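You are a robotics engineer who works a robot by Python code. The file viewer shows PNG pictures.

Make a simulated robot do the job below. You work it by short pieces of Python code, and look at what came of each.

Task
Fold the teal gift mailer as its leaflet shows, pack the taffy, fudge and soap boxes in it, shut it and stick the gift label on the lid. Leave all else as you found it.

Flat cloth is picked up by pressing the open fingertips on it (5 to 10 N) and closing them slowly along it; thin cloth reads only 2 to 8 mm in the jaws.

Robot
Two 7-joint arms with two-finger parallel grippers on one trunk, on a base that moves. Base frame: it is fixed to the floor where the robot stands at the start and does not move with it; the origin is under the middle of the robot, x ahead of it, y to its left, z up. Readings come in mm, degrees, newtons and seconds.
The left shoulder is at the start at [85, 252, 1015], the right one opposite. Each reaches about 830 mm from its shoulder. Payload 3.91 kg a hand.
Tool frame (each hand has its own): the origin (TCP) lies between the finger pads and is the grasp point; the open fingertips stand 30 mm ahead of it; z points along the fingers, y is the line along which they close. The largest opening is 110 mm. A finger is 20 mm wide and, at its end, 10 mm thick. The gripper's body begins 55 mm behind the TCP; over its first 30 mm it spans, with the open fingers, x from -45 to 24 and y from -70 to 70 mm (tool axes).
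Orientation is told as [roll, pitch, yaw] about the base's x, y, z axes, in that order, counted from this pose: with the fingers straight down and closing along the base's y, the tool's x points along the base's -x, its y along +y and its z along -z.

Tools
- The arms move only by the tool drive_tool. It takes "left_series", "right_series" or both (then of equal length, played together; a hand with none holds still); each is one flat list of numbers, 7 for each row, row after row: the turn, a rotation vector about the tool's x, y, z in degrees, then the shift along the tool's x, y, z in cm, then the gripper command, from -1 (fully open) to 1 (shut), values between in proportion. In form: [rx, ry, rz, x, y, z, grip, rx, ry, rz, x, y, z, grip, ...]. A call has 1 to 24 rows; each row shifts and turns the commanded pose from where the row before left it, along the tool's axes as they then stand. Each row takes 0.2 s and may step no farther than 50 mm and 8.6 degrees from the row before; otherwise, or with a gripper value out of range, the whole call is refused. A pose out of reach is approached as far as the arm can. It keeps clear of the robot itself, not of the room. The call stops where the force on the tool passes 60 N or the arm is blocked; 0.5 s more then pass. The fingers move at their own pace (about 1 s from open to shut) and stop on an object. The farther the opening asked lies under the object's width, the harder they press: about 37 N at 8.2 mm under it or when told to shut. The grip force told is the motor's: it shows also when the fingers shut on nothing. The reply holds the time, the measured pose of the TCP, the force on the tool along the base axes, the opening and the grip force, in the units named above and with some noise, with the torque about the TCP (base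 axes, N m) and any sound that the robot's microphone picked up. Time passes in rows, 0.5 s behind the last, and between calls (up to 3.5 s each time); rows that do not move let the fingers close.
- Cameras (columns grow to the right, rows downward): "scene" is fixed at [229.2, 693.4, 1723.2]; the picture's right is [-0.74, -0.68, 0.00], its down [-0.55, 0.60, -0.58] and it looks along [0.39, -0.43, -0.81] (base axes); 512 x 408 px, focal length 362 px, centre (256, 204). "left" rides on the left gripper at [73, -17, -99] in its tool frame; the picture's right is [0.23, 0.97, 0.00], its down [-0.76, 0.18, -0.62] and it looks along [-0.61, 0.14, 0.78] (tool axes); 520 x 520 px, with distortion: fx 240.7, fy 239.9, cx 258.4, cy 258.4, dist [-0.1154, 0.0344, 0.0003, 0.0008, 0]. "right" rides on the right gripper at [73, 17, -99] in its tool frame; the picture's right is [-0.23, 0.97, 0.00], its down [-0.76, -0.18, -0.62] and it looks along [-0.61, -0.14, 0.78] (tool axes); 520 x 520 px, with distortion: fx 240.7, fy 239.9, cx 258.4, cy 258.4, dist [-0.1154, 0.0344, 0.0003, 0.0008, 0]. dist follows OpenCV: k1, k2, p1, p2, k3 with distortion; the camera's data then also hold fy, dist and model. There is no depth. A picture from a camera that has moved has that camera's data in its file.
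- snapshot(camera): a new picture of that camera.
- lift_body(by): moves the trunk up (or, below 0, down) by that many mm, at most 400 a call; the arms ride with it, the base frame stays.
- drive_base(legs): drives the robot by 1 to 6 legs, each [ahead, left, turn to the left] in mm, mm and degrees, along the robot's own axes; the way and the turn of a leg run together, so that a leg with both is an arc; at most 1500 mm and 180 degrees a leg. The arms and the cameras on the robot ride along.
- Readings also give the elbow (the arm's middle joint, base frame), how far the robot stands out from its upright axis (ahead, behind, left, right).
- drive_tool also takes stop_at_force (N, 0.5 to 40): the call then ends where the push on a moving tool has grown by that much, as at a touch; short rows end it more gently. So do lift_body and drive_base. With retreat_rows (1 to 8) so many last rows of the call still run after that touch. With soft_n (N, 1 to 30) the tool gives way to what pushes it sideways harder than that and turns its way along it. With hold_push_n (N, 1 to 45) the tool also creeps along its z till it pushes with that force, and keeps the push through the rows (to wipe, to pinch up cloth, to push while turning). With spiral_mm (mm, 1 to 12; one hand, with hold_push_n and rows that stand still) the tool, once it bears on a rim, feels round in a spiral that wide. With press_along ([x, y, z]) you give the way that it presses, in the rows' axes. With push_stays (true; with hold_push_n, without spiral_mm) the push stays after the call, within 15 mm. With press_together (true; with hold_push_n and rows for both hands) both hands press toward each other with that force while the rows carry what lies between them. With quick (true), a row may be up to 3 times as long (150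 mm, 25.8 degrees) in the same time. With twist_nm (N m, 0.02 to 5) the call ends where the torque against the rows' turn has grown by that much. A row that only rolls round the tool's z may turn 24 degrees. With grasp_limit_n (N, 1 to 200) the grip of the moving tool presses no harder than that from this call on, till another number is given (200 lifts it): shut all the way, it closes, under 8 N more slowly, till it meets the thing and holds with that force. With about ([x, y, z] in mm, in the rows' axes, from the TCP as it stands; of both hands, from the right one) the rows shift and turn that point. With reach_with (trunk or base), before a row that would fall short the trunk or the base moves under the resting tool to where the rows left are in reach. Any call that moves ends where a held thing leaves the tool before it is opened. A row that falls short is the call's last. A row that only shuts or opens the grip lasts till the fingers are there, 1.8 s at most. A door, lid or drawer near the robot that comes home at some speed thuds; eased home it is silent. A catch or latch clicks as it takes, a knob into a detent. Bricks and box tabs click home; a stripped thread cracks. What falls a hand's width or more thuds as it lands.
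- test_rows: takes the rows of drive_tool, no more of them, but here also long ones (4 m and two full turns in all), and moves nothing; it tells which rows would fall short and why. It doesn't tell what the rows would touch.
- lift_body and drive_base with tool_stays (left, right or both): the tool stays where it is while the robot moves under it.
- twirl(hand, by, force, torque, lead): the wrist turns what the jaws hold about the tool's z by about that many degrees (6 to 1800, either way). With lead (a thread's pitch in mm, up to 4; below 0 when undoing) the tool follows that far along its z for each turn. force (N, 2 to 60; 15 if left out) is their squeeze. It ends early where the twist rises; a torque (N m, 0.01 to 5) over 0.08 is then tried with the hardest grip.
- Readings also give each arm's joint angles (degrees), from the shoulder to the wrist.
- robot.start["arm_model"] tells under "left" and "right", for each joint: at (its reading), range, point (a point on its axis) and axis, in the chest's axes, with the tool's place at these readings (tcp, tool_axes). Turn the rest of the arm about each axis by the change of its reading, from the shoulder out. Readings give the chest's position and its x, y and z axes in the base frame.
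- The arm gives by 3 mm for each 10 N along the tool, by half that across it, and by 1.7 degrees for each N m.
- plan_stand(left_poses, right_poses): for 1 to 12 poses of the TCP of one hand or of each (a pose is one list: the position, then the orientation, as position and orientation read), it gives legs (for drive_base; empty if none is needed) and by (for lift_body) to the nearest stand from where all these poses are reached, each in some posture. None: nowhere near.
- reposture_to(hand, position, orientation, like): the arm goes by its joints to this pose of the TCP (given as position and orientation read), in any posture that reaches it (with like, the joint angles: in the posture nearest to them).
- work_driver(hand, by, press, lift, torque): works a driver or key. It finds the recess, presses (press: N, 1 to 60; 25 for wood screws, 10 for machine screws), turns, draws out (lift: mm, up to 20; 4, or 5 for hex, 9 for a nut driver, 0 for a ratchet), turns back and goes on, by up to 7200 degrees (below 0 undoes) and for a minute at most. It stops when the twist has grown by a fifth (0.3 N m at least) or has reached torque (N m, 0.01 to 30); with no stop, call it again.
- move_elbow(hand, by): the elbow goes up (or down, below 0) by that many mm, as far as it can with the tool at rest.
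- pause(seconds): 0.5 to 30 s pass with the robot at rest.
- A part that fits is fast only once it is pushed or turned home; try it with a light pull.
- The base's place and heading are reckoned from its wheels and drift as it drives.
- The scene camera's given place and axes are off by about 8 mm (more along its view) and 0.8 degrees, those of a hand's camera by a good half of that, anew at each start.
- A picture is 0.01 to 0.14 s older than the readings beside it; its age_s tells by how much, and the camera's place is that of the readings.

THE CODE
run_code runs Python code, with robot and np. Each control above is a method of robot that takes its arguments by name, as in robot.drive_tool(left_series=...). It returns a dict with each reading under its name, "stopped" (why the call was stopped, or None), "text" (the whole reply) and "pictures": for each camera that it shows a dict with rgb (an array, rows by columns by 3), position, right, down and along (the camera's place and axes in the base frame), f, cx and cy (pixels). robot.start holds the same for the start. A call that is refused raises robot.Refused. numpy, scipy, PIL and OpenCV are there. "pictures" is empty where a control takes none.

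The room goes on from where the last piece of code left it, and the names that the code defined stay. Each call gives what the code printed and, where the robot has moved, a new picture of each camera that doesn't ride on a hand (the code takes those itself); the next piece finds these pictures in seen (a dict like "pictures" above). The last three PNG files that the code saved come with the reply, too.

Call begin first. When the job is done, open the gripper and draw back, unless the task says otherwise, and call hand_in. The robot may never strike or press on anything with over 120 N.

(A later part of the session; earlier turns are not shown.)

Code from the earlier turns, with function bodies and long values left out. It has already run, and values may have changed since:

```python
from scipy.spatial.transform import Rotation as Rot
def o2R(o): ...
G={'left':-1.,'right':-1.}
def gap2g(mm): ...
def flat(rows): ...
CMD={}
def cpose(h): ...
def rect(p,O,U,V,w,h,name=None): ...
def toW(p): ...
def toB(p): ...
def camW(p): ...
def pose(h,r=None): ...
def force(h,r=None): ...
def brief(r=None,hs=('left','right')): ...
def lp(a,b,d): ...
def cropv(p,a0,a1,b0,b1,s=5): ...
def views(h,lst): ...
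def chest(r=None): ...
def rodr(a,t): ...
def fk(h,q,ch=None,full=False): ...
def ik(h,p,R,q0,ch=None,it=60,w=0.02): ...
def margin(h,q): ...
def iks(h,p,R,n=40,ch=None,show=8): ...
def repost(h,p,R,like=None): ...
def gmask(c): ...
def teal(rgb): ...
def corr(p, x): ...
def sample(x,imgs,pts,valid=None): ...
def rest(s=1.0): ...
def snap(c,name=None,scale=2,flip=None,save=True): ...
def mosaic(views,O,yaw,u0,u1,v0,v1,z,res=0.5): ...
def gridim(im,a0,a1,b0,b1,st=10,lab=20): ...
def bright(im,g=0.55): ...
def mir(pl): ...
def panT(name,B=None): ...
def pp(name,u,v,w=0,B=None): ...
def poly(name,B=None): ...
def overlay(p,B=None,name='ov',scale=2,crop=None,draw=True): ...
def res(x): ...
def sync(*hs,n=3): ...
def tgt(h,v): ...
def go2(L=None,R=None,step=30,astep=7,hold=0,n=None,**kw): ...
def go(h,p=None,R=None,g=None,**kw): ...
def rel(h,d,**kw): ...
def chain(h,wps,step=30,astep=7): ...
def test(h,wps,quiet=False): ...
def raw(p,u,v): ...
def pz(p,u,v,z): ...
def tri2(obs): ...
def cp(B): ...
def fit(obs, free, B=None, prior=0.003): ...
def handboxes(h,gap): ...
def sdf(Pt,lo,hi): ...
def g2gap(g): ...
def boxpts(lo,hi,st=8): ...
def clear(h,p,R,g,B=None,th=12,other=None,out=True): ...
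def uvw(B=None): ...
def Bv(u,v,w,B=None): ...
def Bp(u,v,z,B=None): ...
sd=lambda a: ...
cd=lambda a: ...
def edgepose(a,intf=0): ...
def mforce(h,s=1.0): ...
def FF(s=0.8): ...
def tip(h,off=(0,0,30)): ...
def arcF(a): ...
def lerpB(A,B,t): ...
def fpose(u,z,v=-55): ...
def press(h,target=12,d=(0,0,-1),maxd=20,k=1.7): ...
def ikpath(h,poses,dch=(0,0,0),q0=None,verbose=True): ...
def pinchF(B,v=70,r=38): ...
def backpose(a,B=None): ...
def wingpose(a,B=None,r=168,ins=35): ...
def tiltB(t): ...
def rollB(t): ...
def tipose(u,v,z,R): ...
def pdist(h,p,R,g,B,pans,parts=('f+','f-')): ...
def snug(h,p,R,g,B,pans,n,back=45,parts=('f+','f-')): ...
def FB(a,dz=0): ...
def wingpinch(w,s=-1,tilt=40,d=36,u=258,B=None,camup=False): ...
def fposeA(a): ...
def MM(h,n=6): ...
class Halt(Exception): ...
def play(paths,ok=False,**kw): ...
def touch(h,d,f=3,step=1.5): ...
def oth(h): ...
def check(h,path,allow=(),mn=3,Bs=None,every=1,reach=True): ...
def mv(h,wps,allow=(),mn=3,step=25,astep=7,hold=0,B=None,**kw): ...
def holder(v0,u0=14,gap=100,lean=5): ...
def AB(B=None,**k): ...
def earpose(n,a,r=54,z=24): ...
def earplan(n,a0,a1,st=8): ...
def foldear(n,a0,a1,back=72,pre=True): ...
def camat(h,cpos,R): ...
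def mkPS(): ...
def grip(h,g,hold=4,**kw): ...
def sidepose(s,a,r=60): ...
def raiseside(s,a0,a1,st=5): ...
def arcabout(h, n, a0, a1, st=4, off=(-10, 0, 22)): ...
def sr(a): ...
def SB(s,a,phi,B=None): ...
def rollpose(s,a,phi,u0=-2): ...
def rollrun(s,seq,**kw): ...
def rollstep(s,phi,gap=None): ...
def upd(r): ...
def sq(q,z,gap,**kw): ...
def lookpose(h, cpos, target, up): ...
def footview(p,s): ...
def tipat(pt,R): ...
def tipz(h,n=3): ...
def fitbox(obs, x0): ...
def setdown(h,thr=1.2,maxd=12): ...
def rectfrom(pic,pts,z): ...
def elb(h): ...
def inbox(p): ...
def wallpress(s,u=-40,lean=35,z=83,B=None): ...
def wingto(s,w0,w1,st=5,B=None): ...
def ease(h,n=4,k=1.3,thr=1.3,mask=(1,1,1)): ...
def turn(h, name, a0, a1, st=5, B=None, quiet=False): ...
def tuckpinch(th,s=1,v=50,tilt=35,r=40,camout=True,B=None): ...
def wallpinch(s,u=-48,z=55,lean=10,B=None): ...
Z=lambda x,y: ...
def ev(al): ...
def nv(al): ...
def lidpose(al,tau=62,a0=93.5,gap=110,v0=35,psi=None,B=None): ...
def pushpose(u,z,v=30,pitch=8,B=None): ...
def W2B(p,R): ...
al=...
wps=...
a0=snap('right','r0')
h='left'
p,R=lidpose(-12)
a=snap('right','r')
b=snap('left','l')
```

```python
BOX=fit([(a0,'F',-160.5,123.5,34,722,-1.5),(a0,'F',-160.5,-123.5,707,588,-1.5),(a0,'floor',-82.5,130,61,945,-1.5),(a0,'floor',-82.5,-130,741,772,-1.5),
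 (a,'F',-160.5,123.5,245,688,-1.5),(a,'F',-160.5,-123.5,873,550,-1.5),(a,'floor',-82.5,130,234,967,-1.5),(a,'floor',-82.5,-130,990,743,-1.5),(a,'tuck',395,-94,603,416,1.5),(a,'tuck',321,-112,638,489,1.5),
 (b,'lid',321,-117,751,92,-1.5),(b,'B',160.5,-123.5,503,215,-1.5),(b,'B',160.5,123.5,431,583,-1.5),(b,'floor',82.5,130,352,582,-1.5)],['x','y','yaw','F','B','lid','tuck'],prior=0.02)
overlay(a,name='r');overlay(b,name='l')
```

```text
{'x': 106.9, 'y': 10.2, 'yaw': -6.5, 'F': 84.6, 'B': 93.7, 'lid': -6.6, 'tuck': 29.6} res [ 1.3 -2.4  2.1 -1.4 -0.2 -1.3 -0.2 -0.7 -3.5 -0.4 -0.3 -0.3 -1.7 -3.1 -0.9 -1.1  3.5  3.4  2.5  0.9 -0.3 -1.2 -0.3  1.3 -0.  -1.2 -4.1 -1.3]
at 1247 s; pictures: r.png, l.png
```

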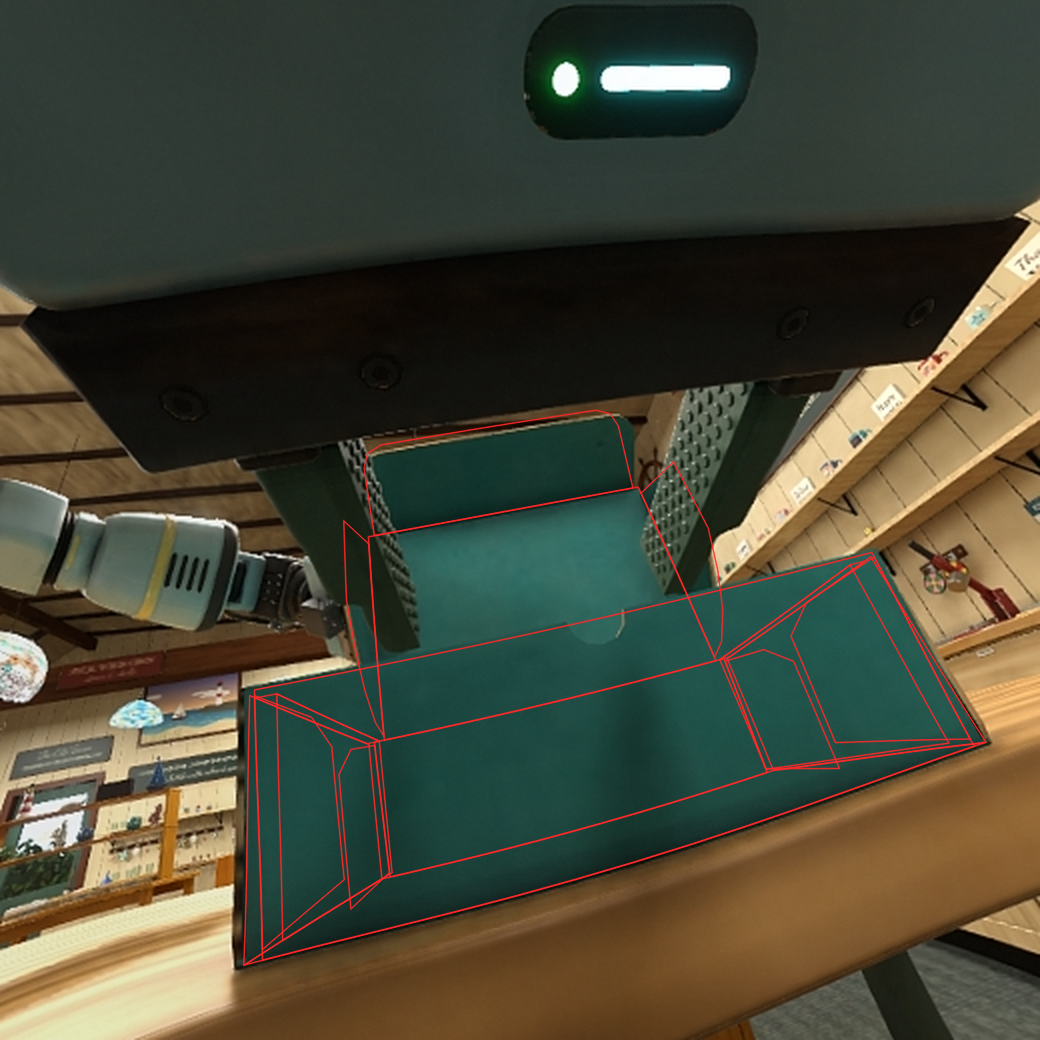

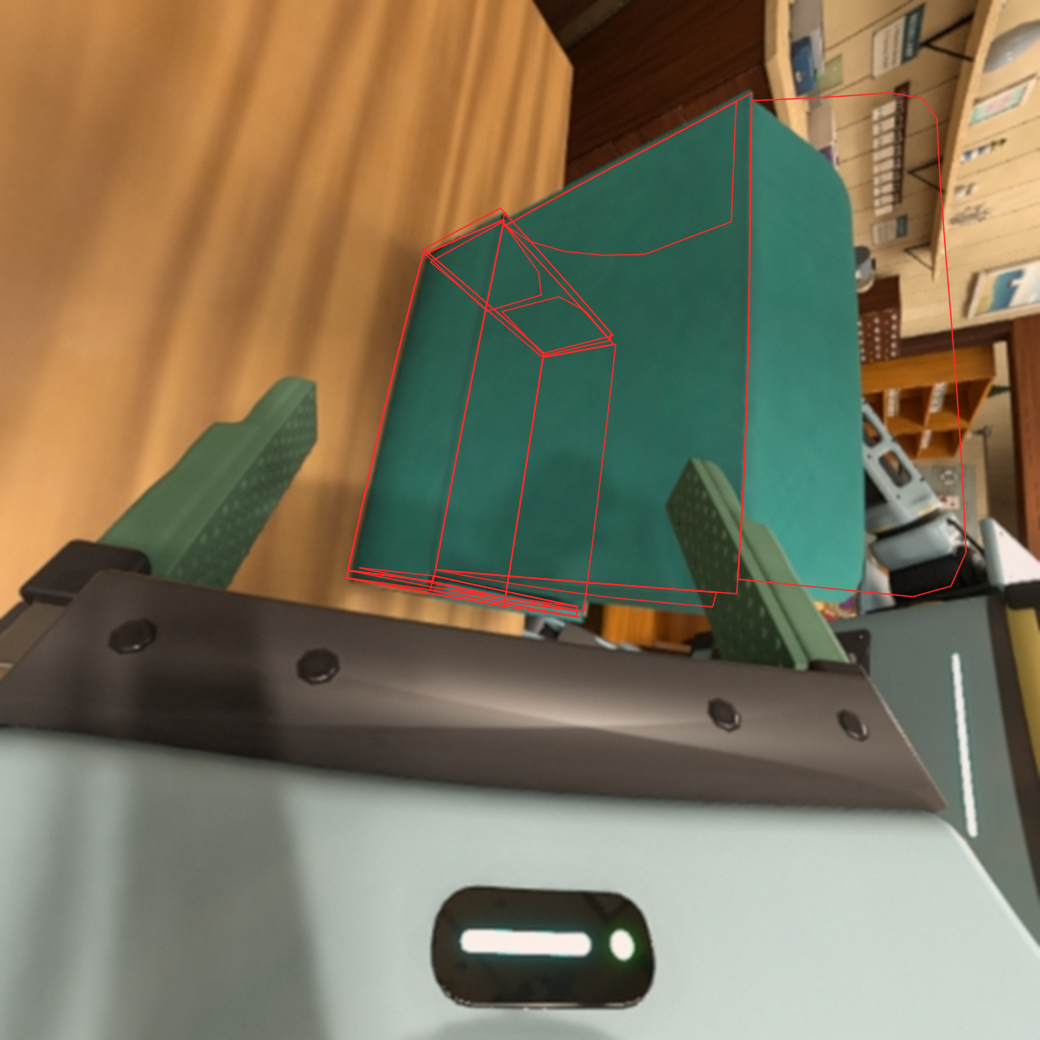

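```python
obs=[(a0,'F',-160.5,123.5,34,722,-1.5),(a0,'F',-160.5,-123.5,707,588,-1.5),(a0,'floor',-82.5,130,61,945,-1.5),(a0,'floor',-82.5,-130,741,772,-1.5),
 (a,'F',-160.5,123.5,245,688,-1.5),(a,'F',-160.5,-123.5,873,550,-1.5),(a,'floor',-82.5,130,234,967,-1.5),(a,'floor',-82.5,-130,990,743,-1.5),(a,'tuck',321,-112,638,489,1.5),
 (b,'lid',321,-117,751,92,-1.5),(b,'B',160.5,-123.5,503,215,-1.5),(b,'B',160.5,123.5,431,583,-1.5),(b,'floor',82.5,130,352,582,-1.5),(b,'tuck',395,-94,848,195,-1.5)]
BOX=fit(obs,['x','y','yaw','F','lid','tuck'],AB(B=90,tuck=67,lid=-3),prior=0.02)
overlay(a,name='r');overlay(b,name='l')
```

```text
Traceback (most recent call last):
  File "code164", line 4, in <module>
    BOX=fit(obs,['x','y','yaw','F','lid','tuck'],AB(B=90,tuck=67,lid=-3),prior=0.02)
                                                 ~~^^^^^^^^^^^^^^^^^^^^^
  File "code75", line 4, in AB
    C=cp(B or BOX);C['a'].update(k);return C
  File "code24", line 9, in cp
    def cp(B): return dict(B,a=dict(B['a']))
                                    ~^^^^^
TypeError: 'int' object is not subscriptable
at 1247 s; pictures: none, as the robot has not moved
```

```python
BOX['a'].update({'B':90,'tuck':67,'lid':-3})
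BOX=fit(obs,['x','y','yaw','F','lid','tuck'],prior=0.02)
overlay(a,name='r');overlay(b,name='l')
```

```text
{'x': 106.4, 'y': 10.1, 'yaw': -6.4, 'F': 85.0, 'lid': -1.8, 'tuck': 64.2} res [ 1.2 -2.3  2.  -1.2  0.4 -2.1 -0.6 -0.9 -3.6 -0.3 -0.4 -0.3 -1.4 -3.5 -1.5 -1.   2.7  0.1 -0.3 -2.7 -2.4 -1.1 -2.9 -1.8 -3.7 -1.2  2.7  3.9]
at 1247 s; pictures: r.png, l.png
```

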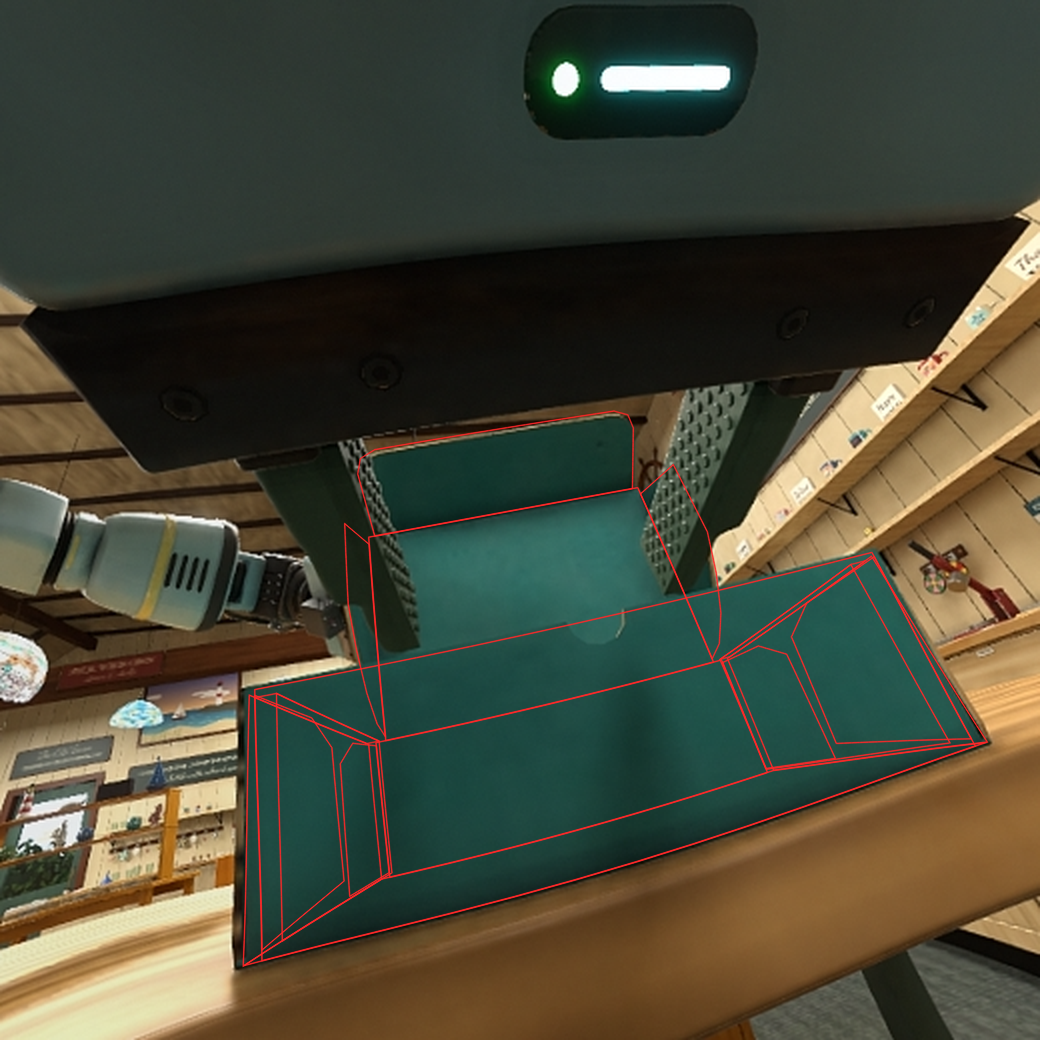

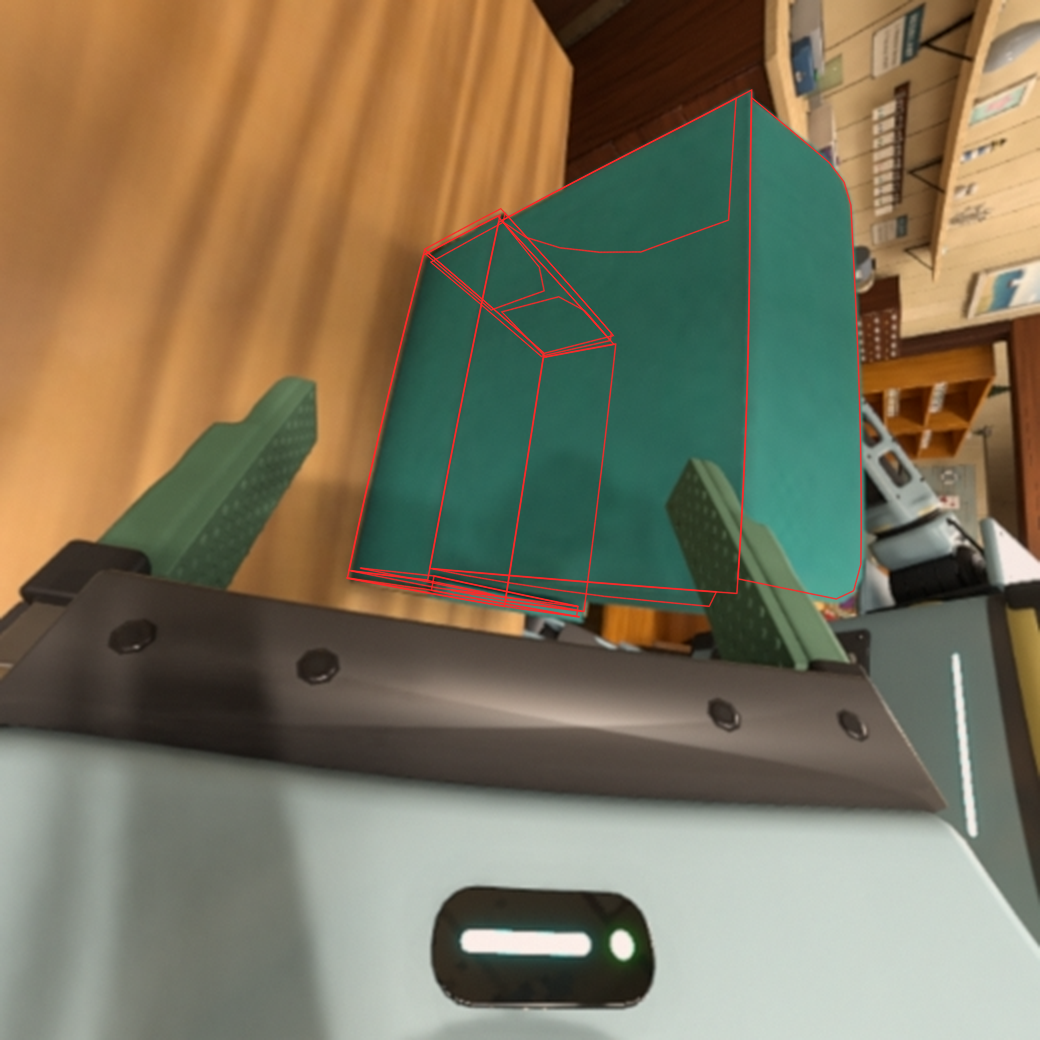

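```python
mv('right',[pushpose(-115,32,20),pushpose(-89,32,20)],mn=0,step=12)
h='left';mv(h,[lidpose(-14),lidpose(-6)],mn=0.5,step=12);print(FF())
def lidto(a0,a1,st=2.5,**kw):
    n=int(np.ceil(abs(a1-a0)/st));play({'left':[(*lidpose(x,**kw),G['left']) for x in np.linspace(a0,a1,n+1)[1:]]});f=FF(0.6);print('lid',a1,f);return f
al=-6
for a1 in(4,12,18,24,32,42,50):
    f=lidto(al,a1);al=a1
    if np.linalg.norm(f['left'])>5: print('force');break
a=snap('right','r');b=snap('left','l');overlay(a,AB(lid=al),name='r');overlay(b,AB(lid=al),name='l');brief()
```

```text
left left hand would fall short: row 7, 8 (row 7: the arm is stretched; short by 3.0 mm and 0.0 degrees; another posture of the arm reaches the last pose; with reach_with the robot looks for a place from which the rows are in reach)
Traceback (most recent call last):
  File "code166", line 2, in <module>
    h='left';mv(h,[lidpose(-14),lidpose(-6)],mn=0.5,step=12);print(FF())
             ~~^^^^^^^^^^^^^^^^^^^^^^^^^^^^^^^^^^^^^^^^^^^^^
  File "code69", line 21, in mv
    path=chain(h,wps,step,astep);check(h,path,allow,mn,B);return play({h:path+[path[-1]]*hold},**kw)
                                 ~~~~~^^^^^^^^^^^^^^^^^^^
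  File "code69", line 19, in check
    if not test(h,sub,quiet=True): raise Halt()
                                   ^^^^^^^^^^^^
Halt
at 1249 s; pictures: scene
```

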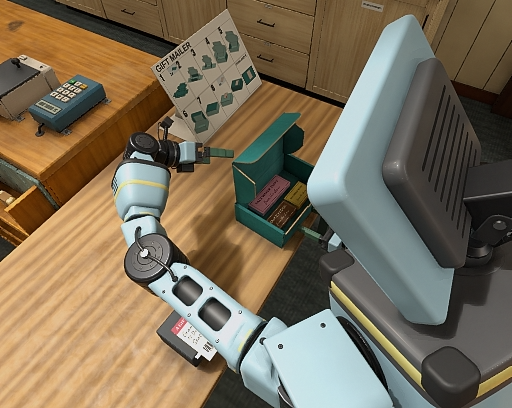

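```python
h='left';p,R=lidpose(-7);mv(h,[(p+Bv(0,25,10),R),(p,R)],mn=0.5,step=12);print(FF())
def lidto(a0,a1,st=2.5,**kw):
    n=int(np.ceil(abs(a1-a0)/st));play({'left':[(*lidpose(x,**kw),G['left']) for x in np.linspace(a0,a1,n+1)[1:]]});f=FF(0.6);print('lid',a1,f);return f
al=-7
for a1 in(4,12,18,24,32,42,50):
    f=lidto(al,a1);al=a1
    if np.linalg.norm(f['left'])>5: print('force');break
a=snap('right','r');b=snap('left','l');overlay(a,AB(lid=al),name='r');overlay(b,AB(lid=al),name='l');brief()
```

```text
{'left': array([ 0.1,  0.2, -0. ]), 'right': array([-0.1, -0.1, -0.2])}
lid 4 {'left': array([ 0.8,  0.2, -0.6]), 'right': array([-0.2, -0.2, -0. ])}
lid 12 {'left': array([ 0.8, -0.3,  0.3]), 'right': array([-0.2, -0.6,  0.1])}
lid 18 {'left': array([ 1.6, -0.5,  0.6]), 'right': array([-0.8,  0.1, -0. ])}
lid 24 {'left': array([ 1.9, -1.7,  2.3]), 'right': array([-0.7,  0.3, -0. ])}
lid 32 {'left': array([ 2.3, -0.2,  1.8]), 'right': array([-0.9,  0.2, -0.1])}
lid 42 {'left': array([ 2.1, -0.7,  1.7]), 'right': array([-1., -0., -0.])}
lid 50 {'left': array([ 1.9, -0. ,  2.1]), 'right': array([-0.9,  0.4, -0.3])}
L p [181.9  43.  922.7] o [ 54.7  34.5 122.3] F [1.8 0.  2. ] gap 110.1 gf 0.1 q [ 95  31 -78  67 133 -57 152]
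R p [ -9.6  42.7 837.6] o [  0.2 -82.2  -6.6] F [-0.9 -0.6 -0.7] gap 70.1 gf 0.0 q [  81   33 -110  117  -44  -66  106]
at 1264 s; pictures: scene, r.png, l.png
```

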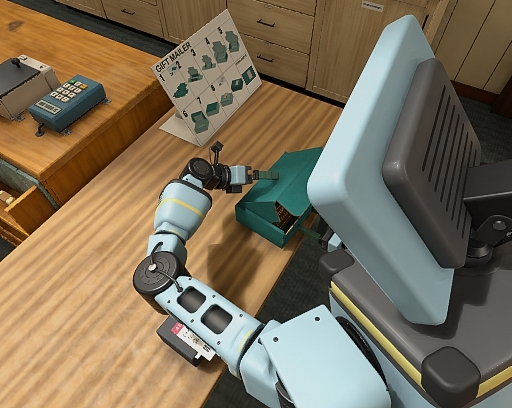

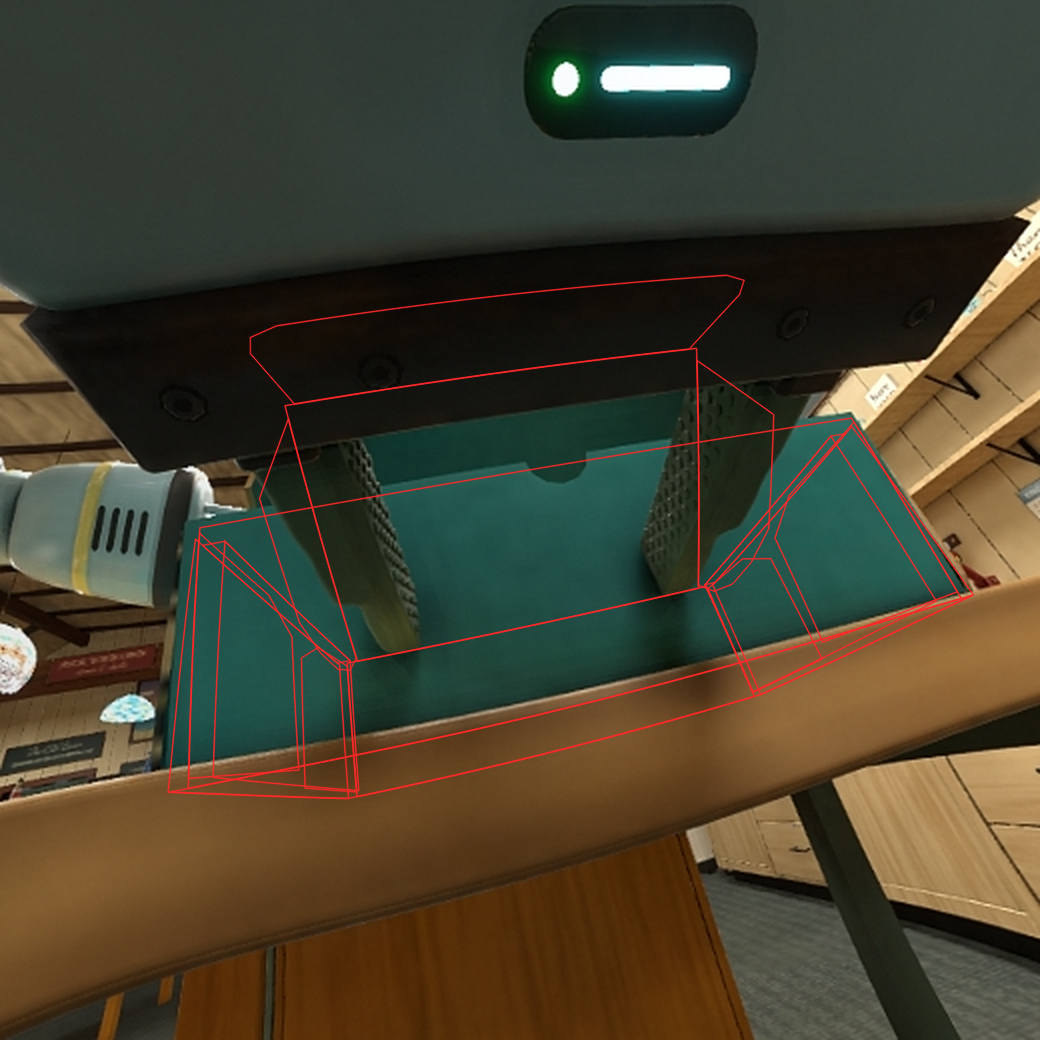

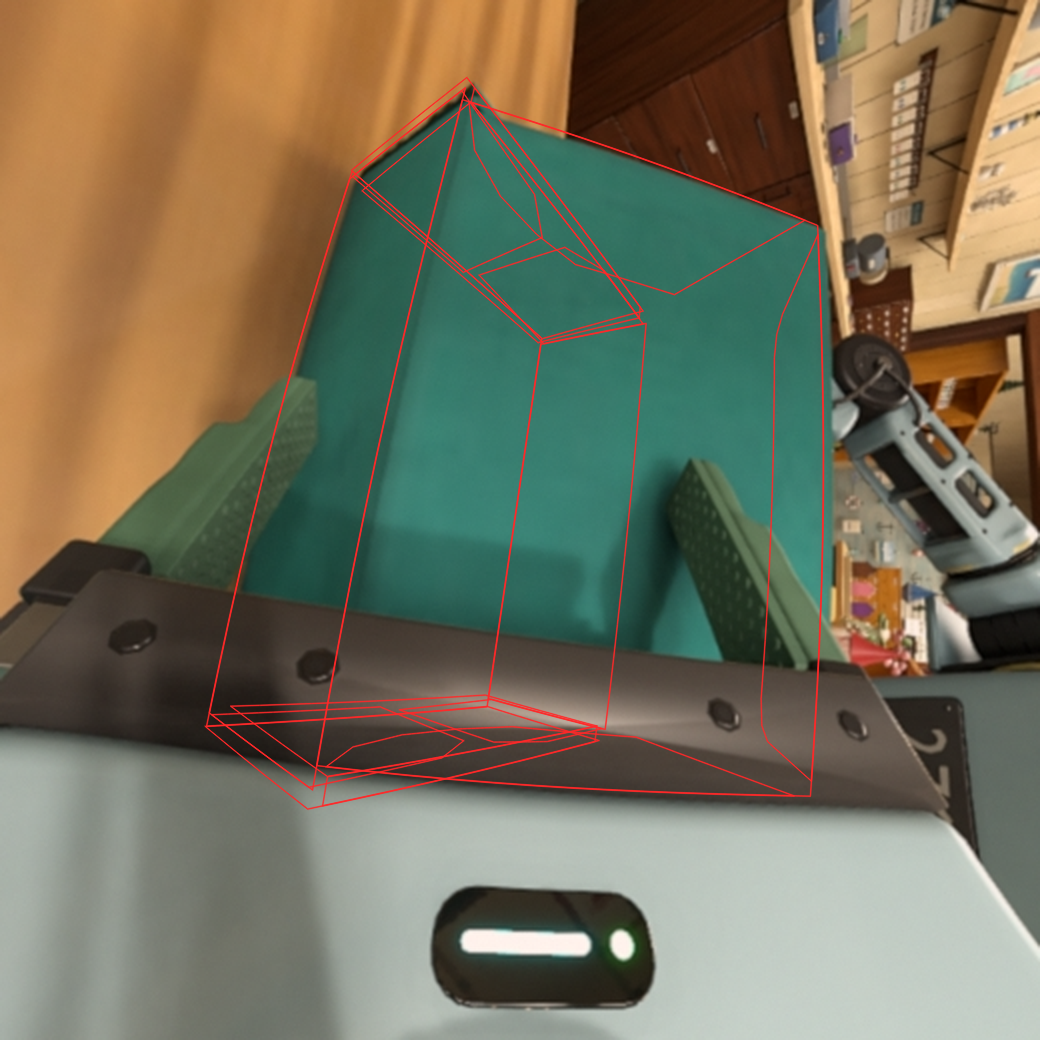

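```python
lidto(50,59);al=59;BOX['a']['lid']=57
h='right'
mv(h,[pushpose(-110,32,20)],mn=-3,step=6);print(FF())
mv(h,[pushpose(-140,50,20),pushpose(-145,115,20)])
sync(h);a=snap('right','r');b=snap('left','l');brief()
```

```text
lid 59 {'left': array([1.4, 0.2, 2.5]), 'right': array([0.1, 0.1, 0.4])}
{'left': array([ 0.9, -0.1,  2. ]), 'right': array([ 0.3, -0.1,  0. ])}
L p [171.8  44.8 909.8] o [ 54.5  34.6 122.1] F [1.1 0.2 1.1] gap 110.1 gf 0.1 q [ 94  31 -80  69 134 -55 151]
R p [-64.8  46.2 918.8] o [  0.2 -82.3  -6.7] F [-0.7  0.5  0.2] gap 70.1 gf 0.0 q [  85   41 -109  137  -39  -74   95]
at 1271 s; pictures: scene, r.png, l.png
```

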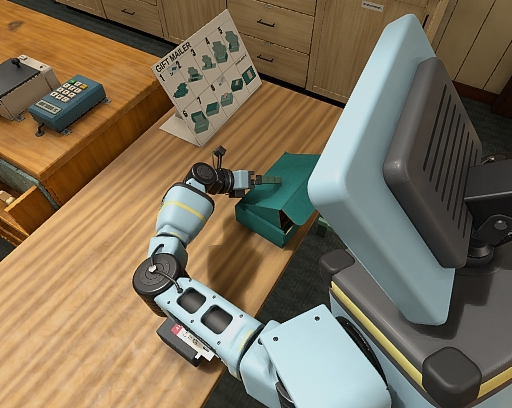

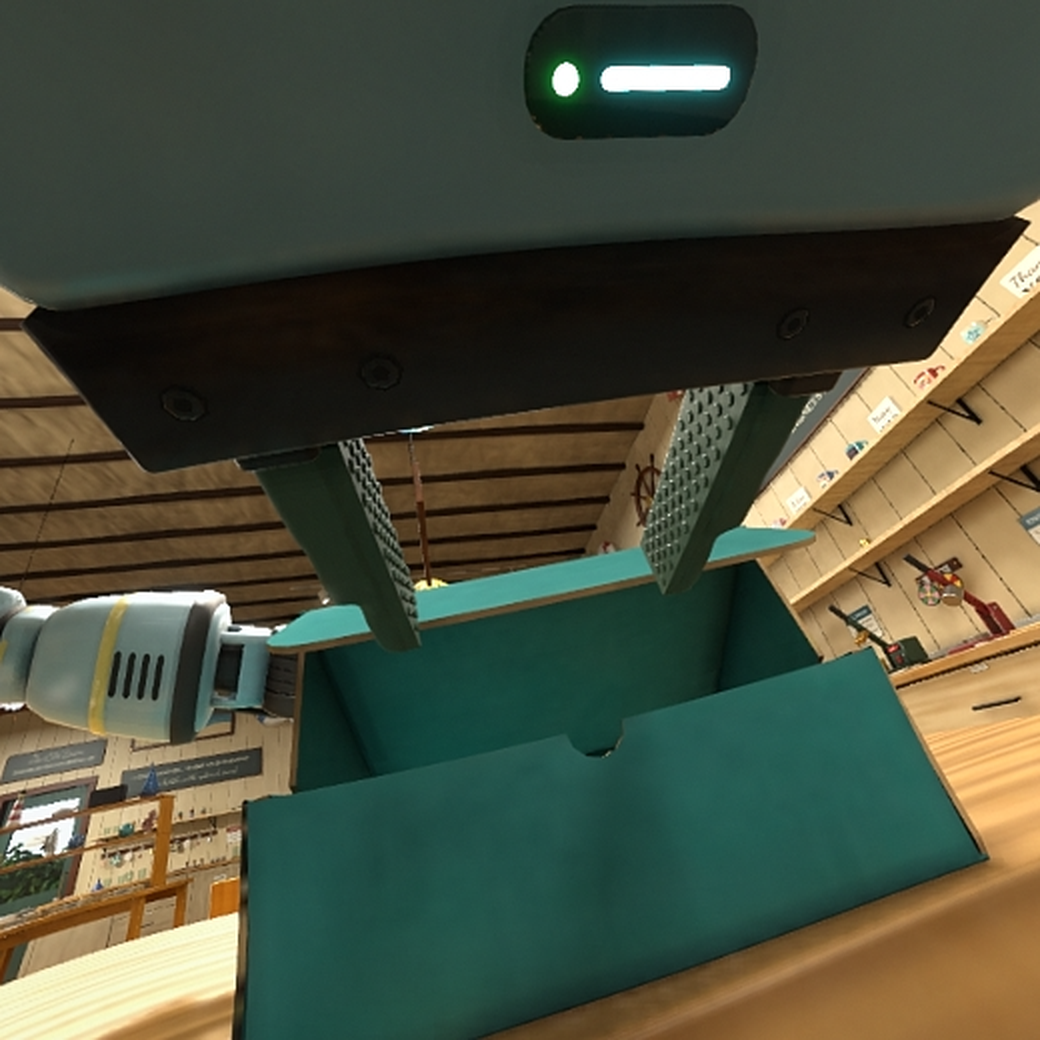

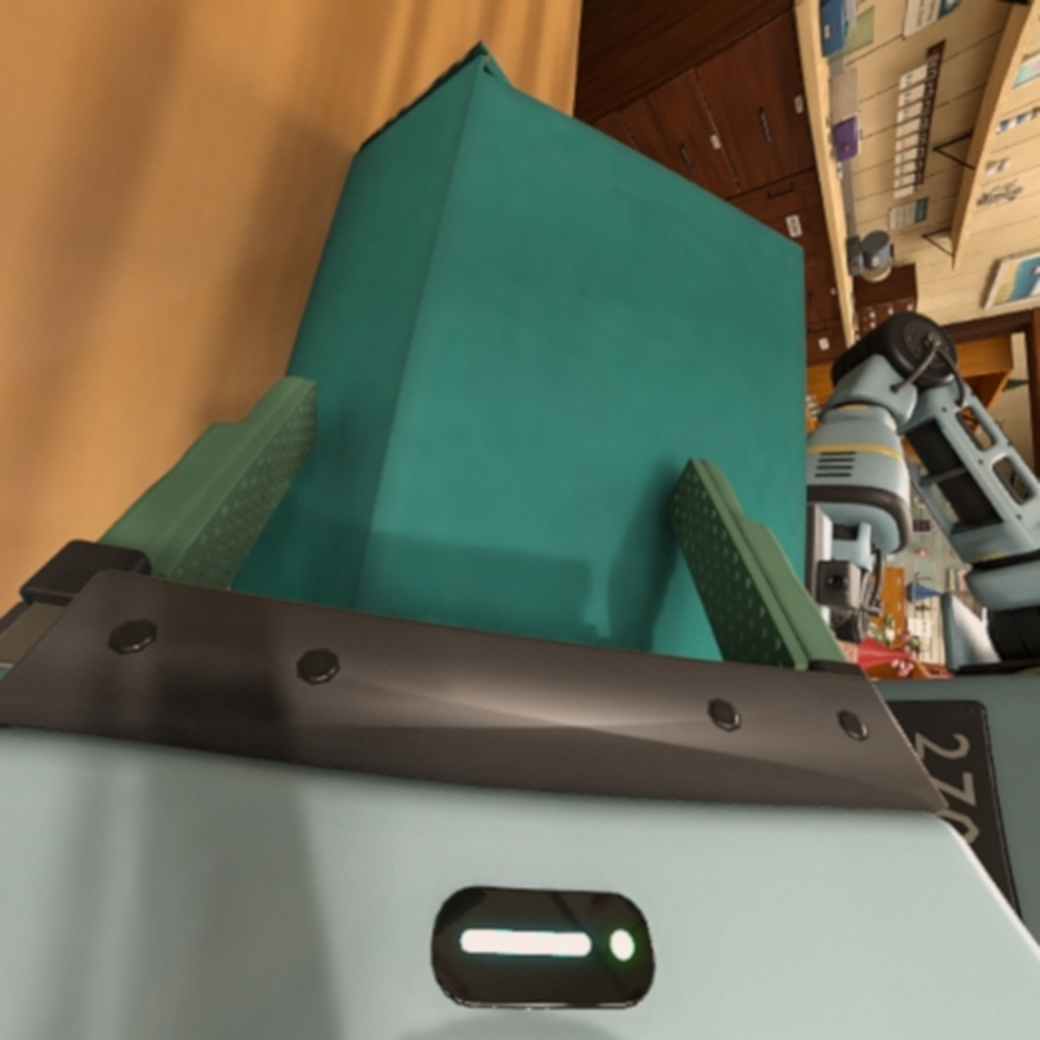

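```python
obs=[(a,'F',-160.5,123.5,248,803,-1.5),(a,'F',-160.5,-123.5,868,648,-1.5),(a,'floor',-82.5,-130,989,858,-1.5),(a,'tuck',390,106,270,645,-1),(a,'tuck',390,-106,815,537,-1),(a,'wR',289,-187,790,606,0),
 (b,'lid',321,-117,803,246,-1.5),(b,'SR',82.5,-207,481,41,-1.5),(b,'floor',82.5,-130,357,152,-1.5)]
Bt=fit(obs,['x','y','yaw','F','lid','tuck'],prior=0.02)
overlay(a,Bt,name='r');overlay(b,Bt,name='l')
print(inbox(pp('tuck',395,0,0,Bt)),inbox(pp('F',-160.5,0,1.5,Bt)),inbox(pp('B',160.5,0,0,Bt)))
```

```text
{'x': 104.1, 'y': 14.0, 'yaw': -6.4, 'F': 86.8, 'lid': 55.9, 'tuck': 71.1} res [  0.4  -1.5   0.2  -1.4  -2.8  -2.8  -2.2  -0.1   7.3   0.1  -9.2 -17.    9.9  -4.7   0.3   3.1  -1.4   1. ]
[-113.    3.  126.] [-88.   4.  80.] [79.  4. 80.]
at 1271 s; pictures: r.png, l.png
```

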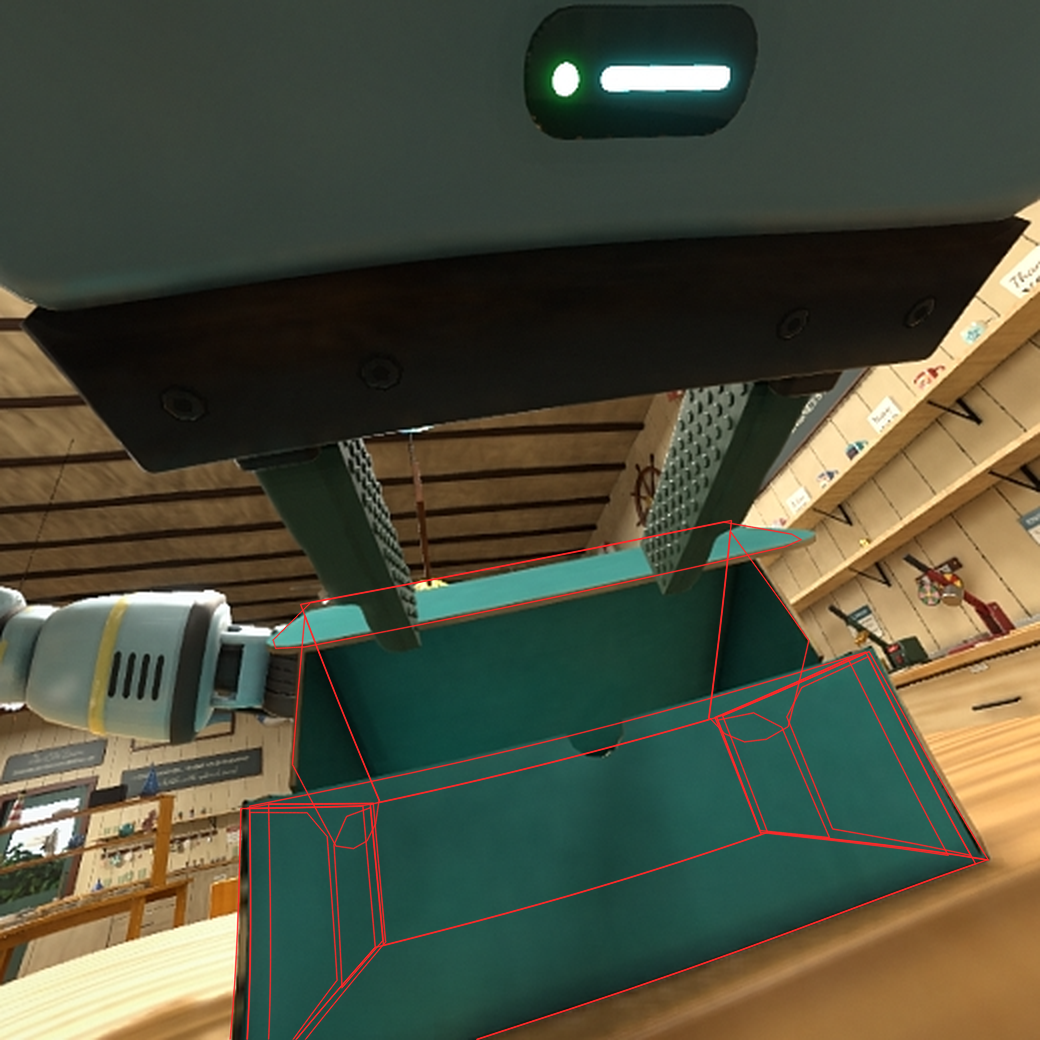

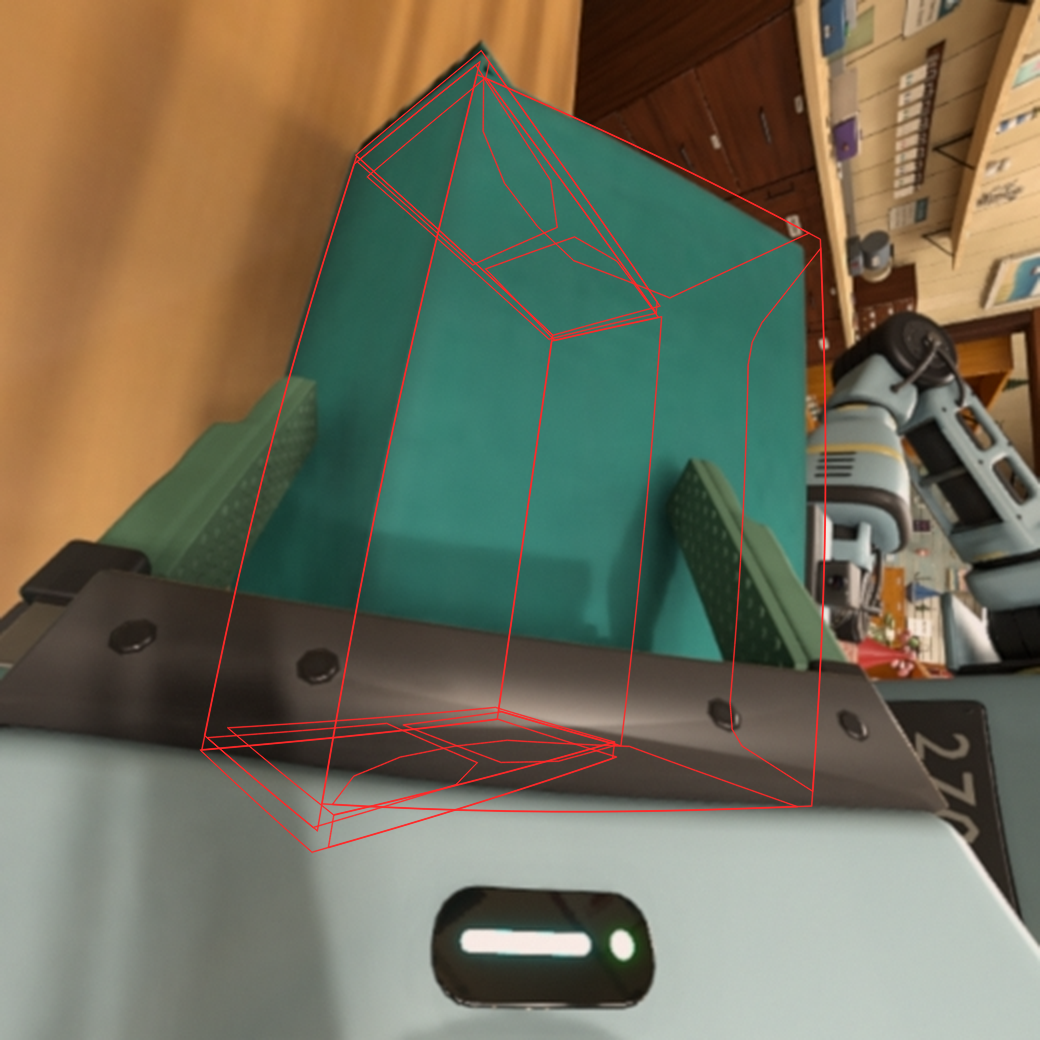

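```python
obs=[o for o in obs if o[1]!='wR']
Bt=fit(obs,['x','y','yaw','F','lid','tuck'],prior=0.02)
overlay(a,Bt,name='r');overlay(b,Bt,name='l')
print(inbox(pp('tuck',395,0,0,Bt)),inbox(pp('F',-160.5,0,1.5,Bt)),inbox(pp('B',160.5,0,0,Bt)))
print(clear('left',*pose('left'),-1,Bt,out=False))
```

```text
{'x': 105.2, 'y': 13.1, 'yaw': -6.3, 'F': 85.8, 'lid': 59.3, 'tuck': 62.8} res [-0.7 -1.4 -0.7 -1.3 -1.8 -2.   0.8 -1.1  0.1  1.1  0.6 -0.1 -1.   0.5 -2.6 -0.8]
[-120.    2.  123.] [-88.   3.  80.] [81.  3. 80.]
{'f-/B': 2.3, 'body/B': 8.8, 'f+/lid': -0.9, 'body/lid': 8.8, 'body/wL': 11.5}
at 1271 s; pictures: r.png, l.png
```

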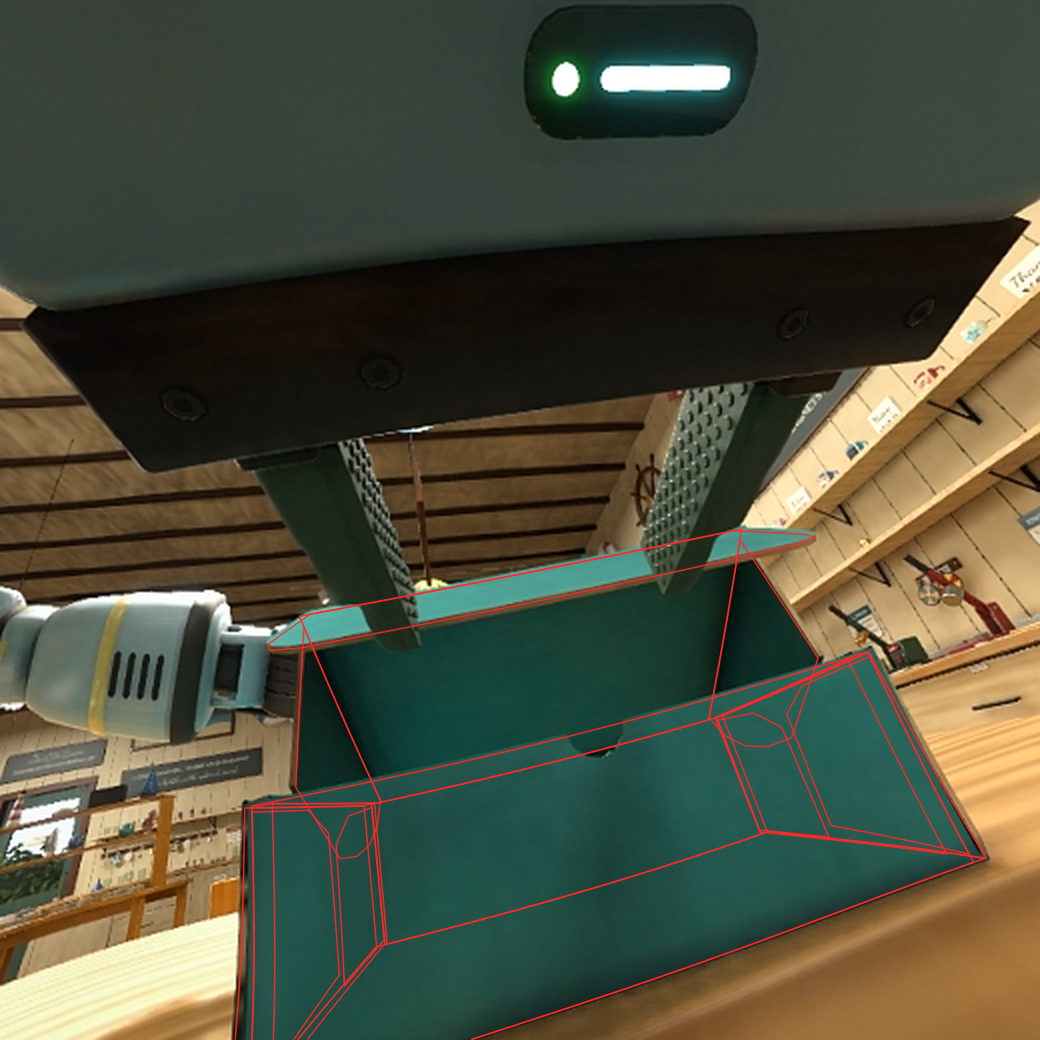

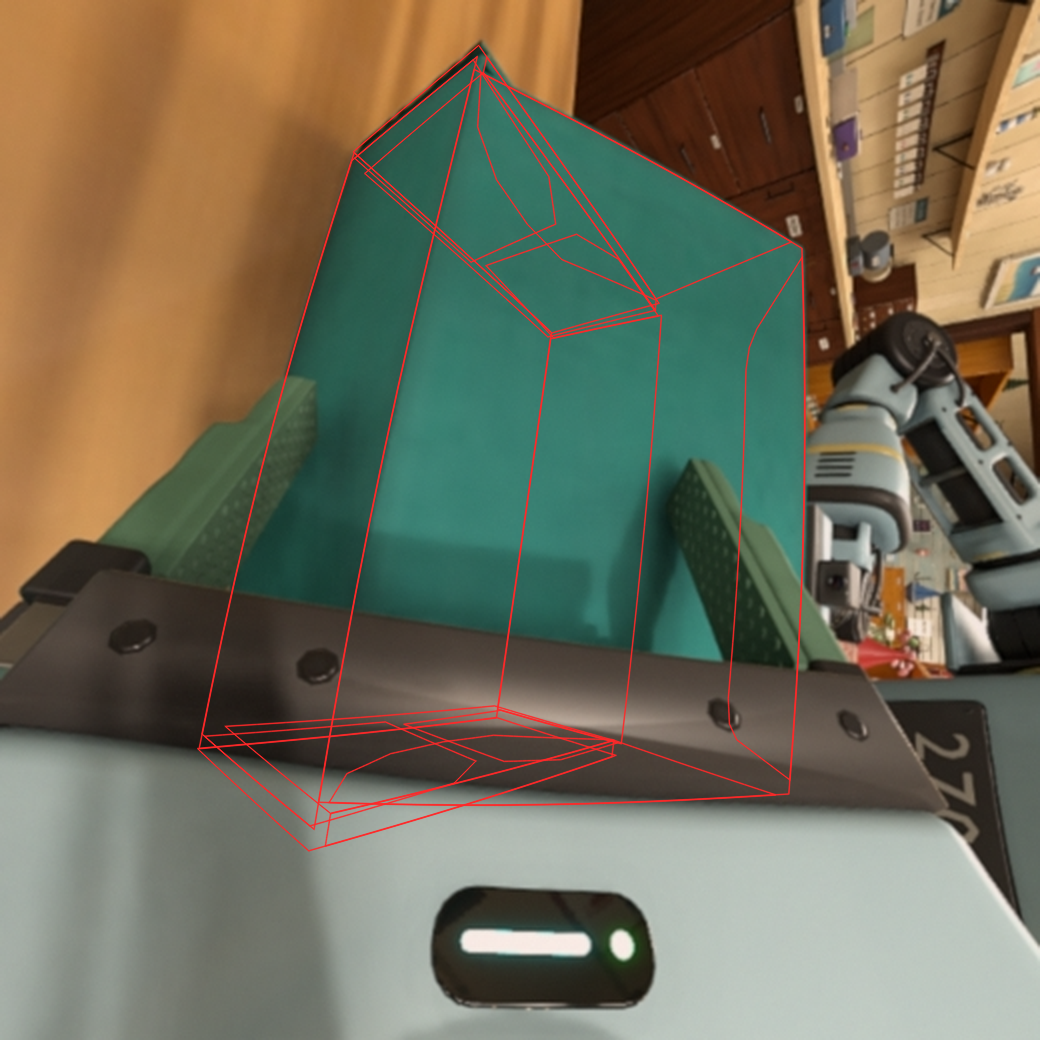

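```python
h='right'
BOX['a'].update(lid=59.3,tuck=62.8,F=85.8)
def tucktip(th,al=59.3): return inbox0(pp('tuck',395,0,-1.5,AB(lid=al,tuck=th)))
def inbox0(p): return uvw().T@(np.array(p)-Bp(0,0,0))
t=tucktip(62.8);print(t)
go(h,*pushpose(t[0]-8,t[2]+1,22),step=10)
for th0,th1 in((60,70),(70,80),(80,90),(90,97),(97,102)):
    pa=[]
    for th in np.linspace(th0,th1,5)[1:]:
        t=tucktip(th);pa.append((*pushpose(t[0],max(t[2]+1,93),22),G[h]))
    play({h:pa});f=FF(0.6);print(th1,t.round(1),f)
    if np.linalg.norm(f[h])>9: print('force');break
a=snap('right','r');b=snap('left','l');s=snap('scene',save=False);overlay(s,name='s',scale=6,draw=False,crop=(1300,800,2100,1560));brief()
```

```text
[-119.5    0.   123.9]
70 [-114.2    0.   116.2] {'left': array([1.1, 0.1, 1.8]), 'right': array([-1.4, -1.2,  0. ])}
80 [-105.4   -0.   106.8] {'left': array([ 1. , -0.3,  2.1]), 'right': array([-1.8, -1.4, -0.1])}
90 [-95.1   0.   99.1] {'left': array([1. , 0.1, 1.8]), 'right': array([-2. , -0.9,  0.1])}
97 [-87.1   0.   94.8] {'left': array([0.6, 0.2, 1.3]), 'right': array([-2.3, -0.3, -0.1])}
102 [-81.2  -0.   92.3] {'left': array([ 0.5, -0.1,  1.2]), 'right': array([-2.5,  0.8,  0.1])}
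L p [171.5  44.9 910. ] o [ 54.5  34.6 122.1] F [ 0.7 -0.5  1.5] gap 110.1 gf 0.0 q [ 94  31 -80  69 134 -55 151]
R p [ -2.6  46.2 898.4] o [  0.9 -81.7  -7.3] F [-2.8  0.7  0.9] gap 70.0 gf 0.1 q [  86   34 -106  125  -34  -69   98]
at 1281 s; pictures: scene, r.png, l.png, s.png
```

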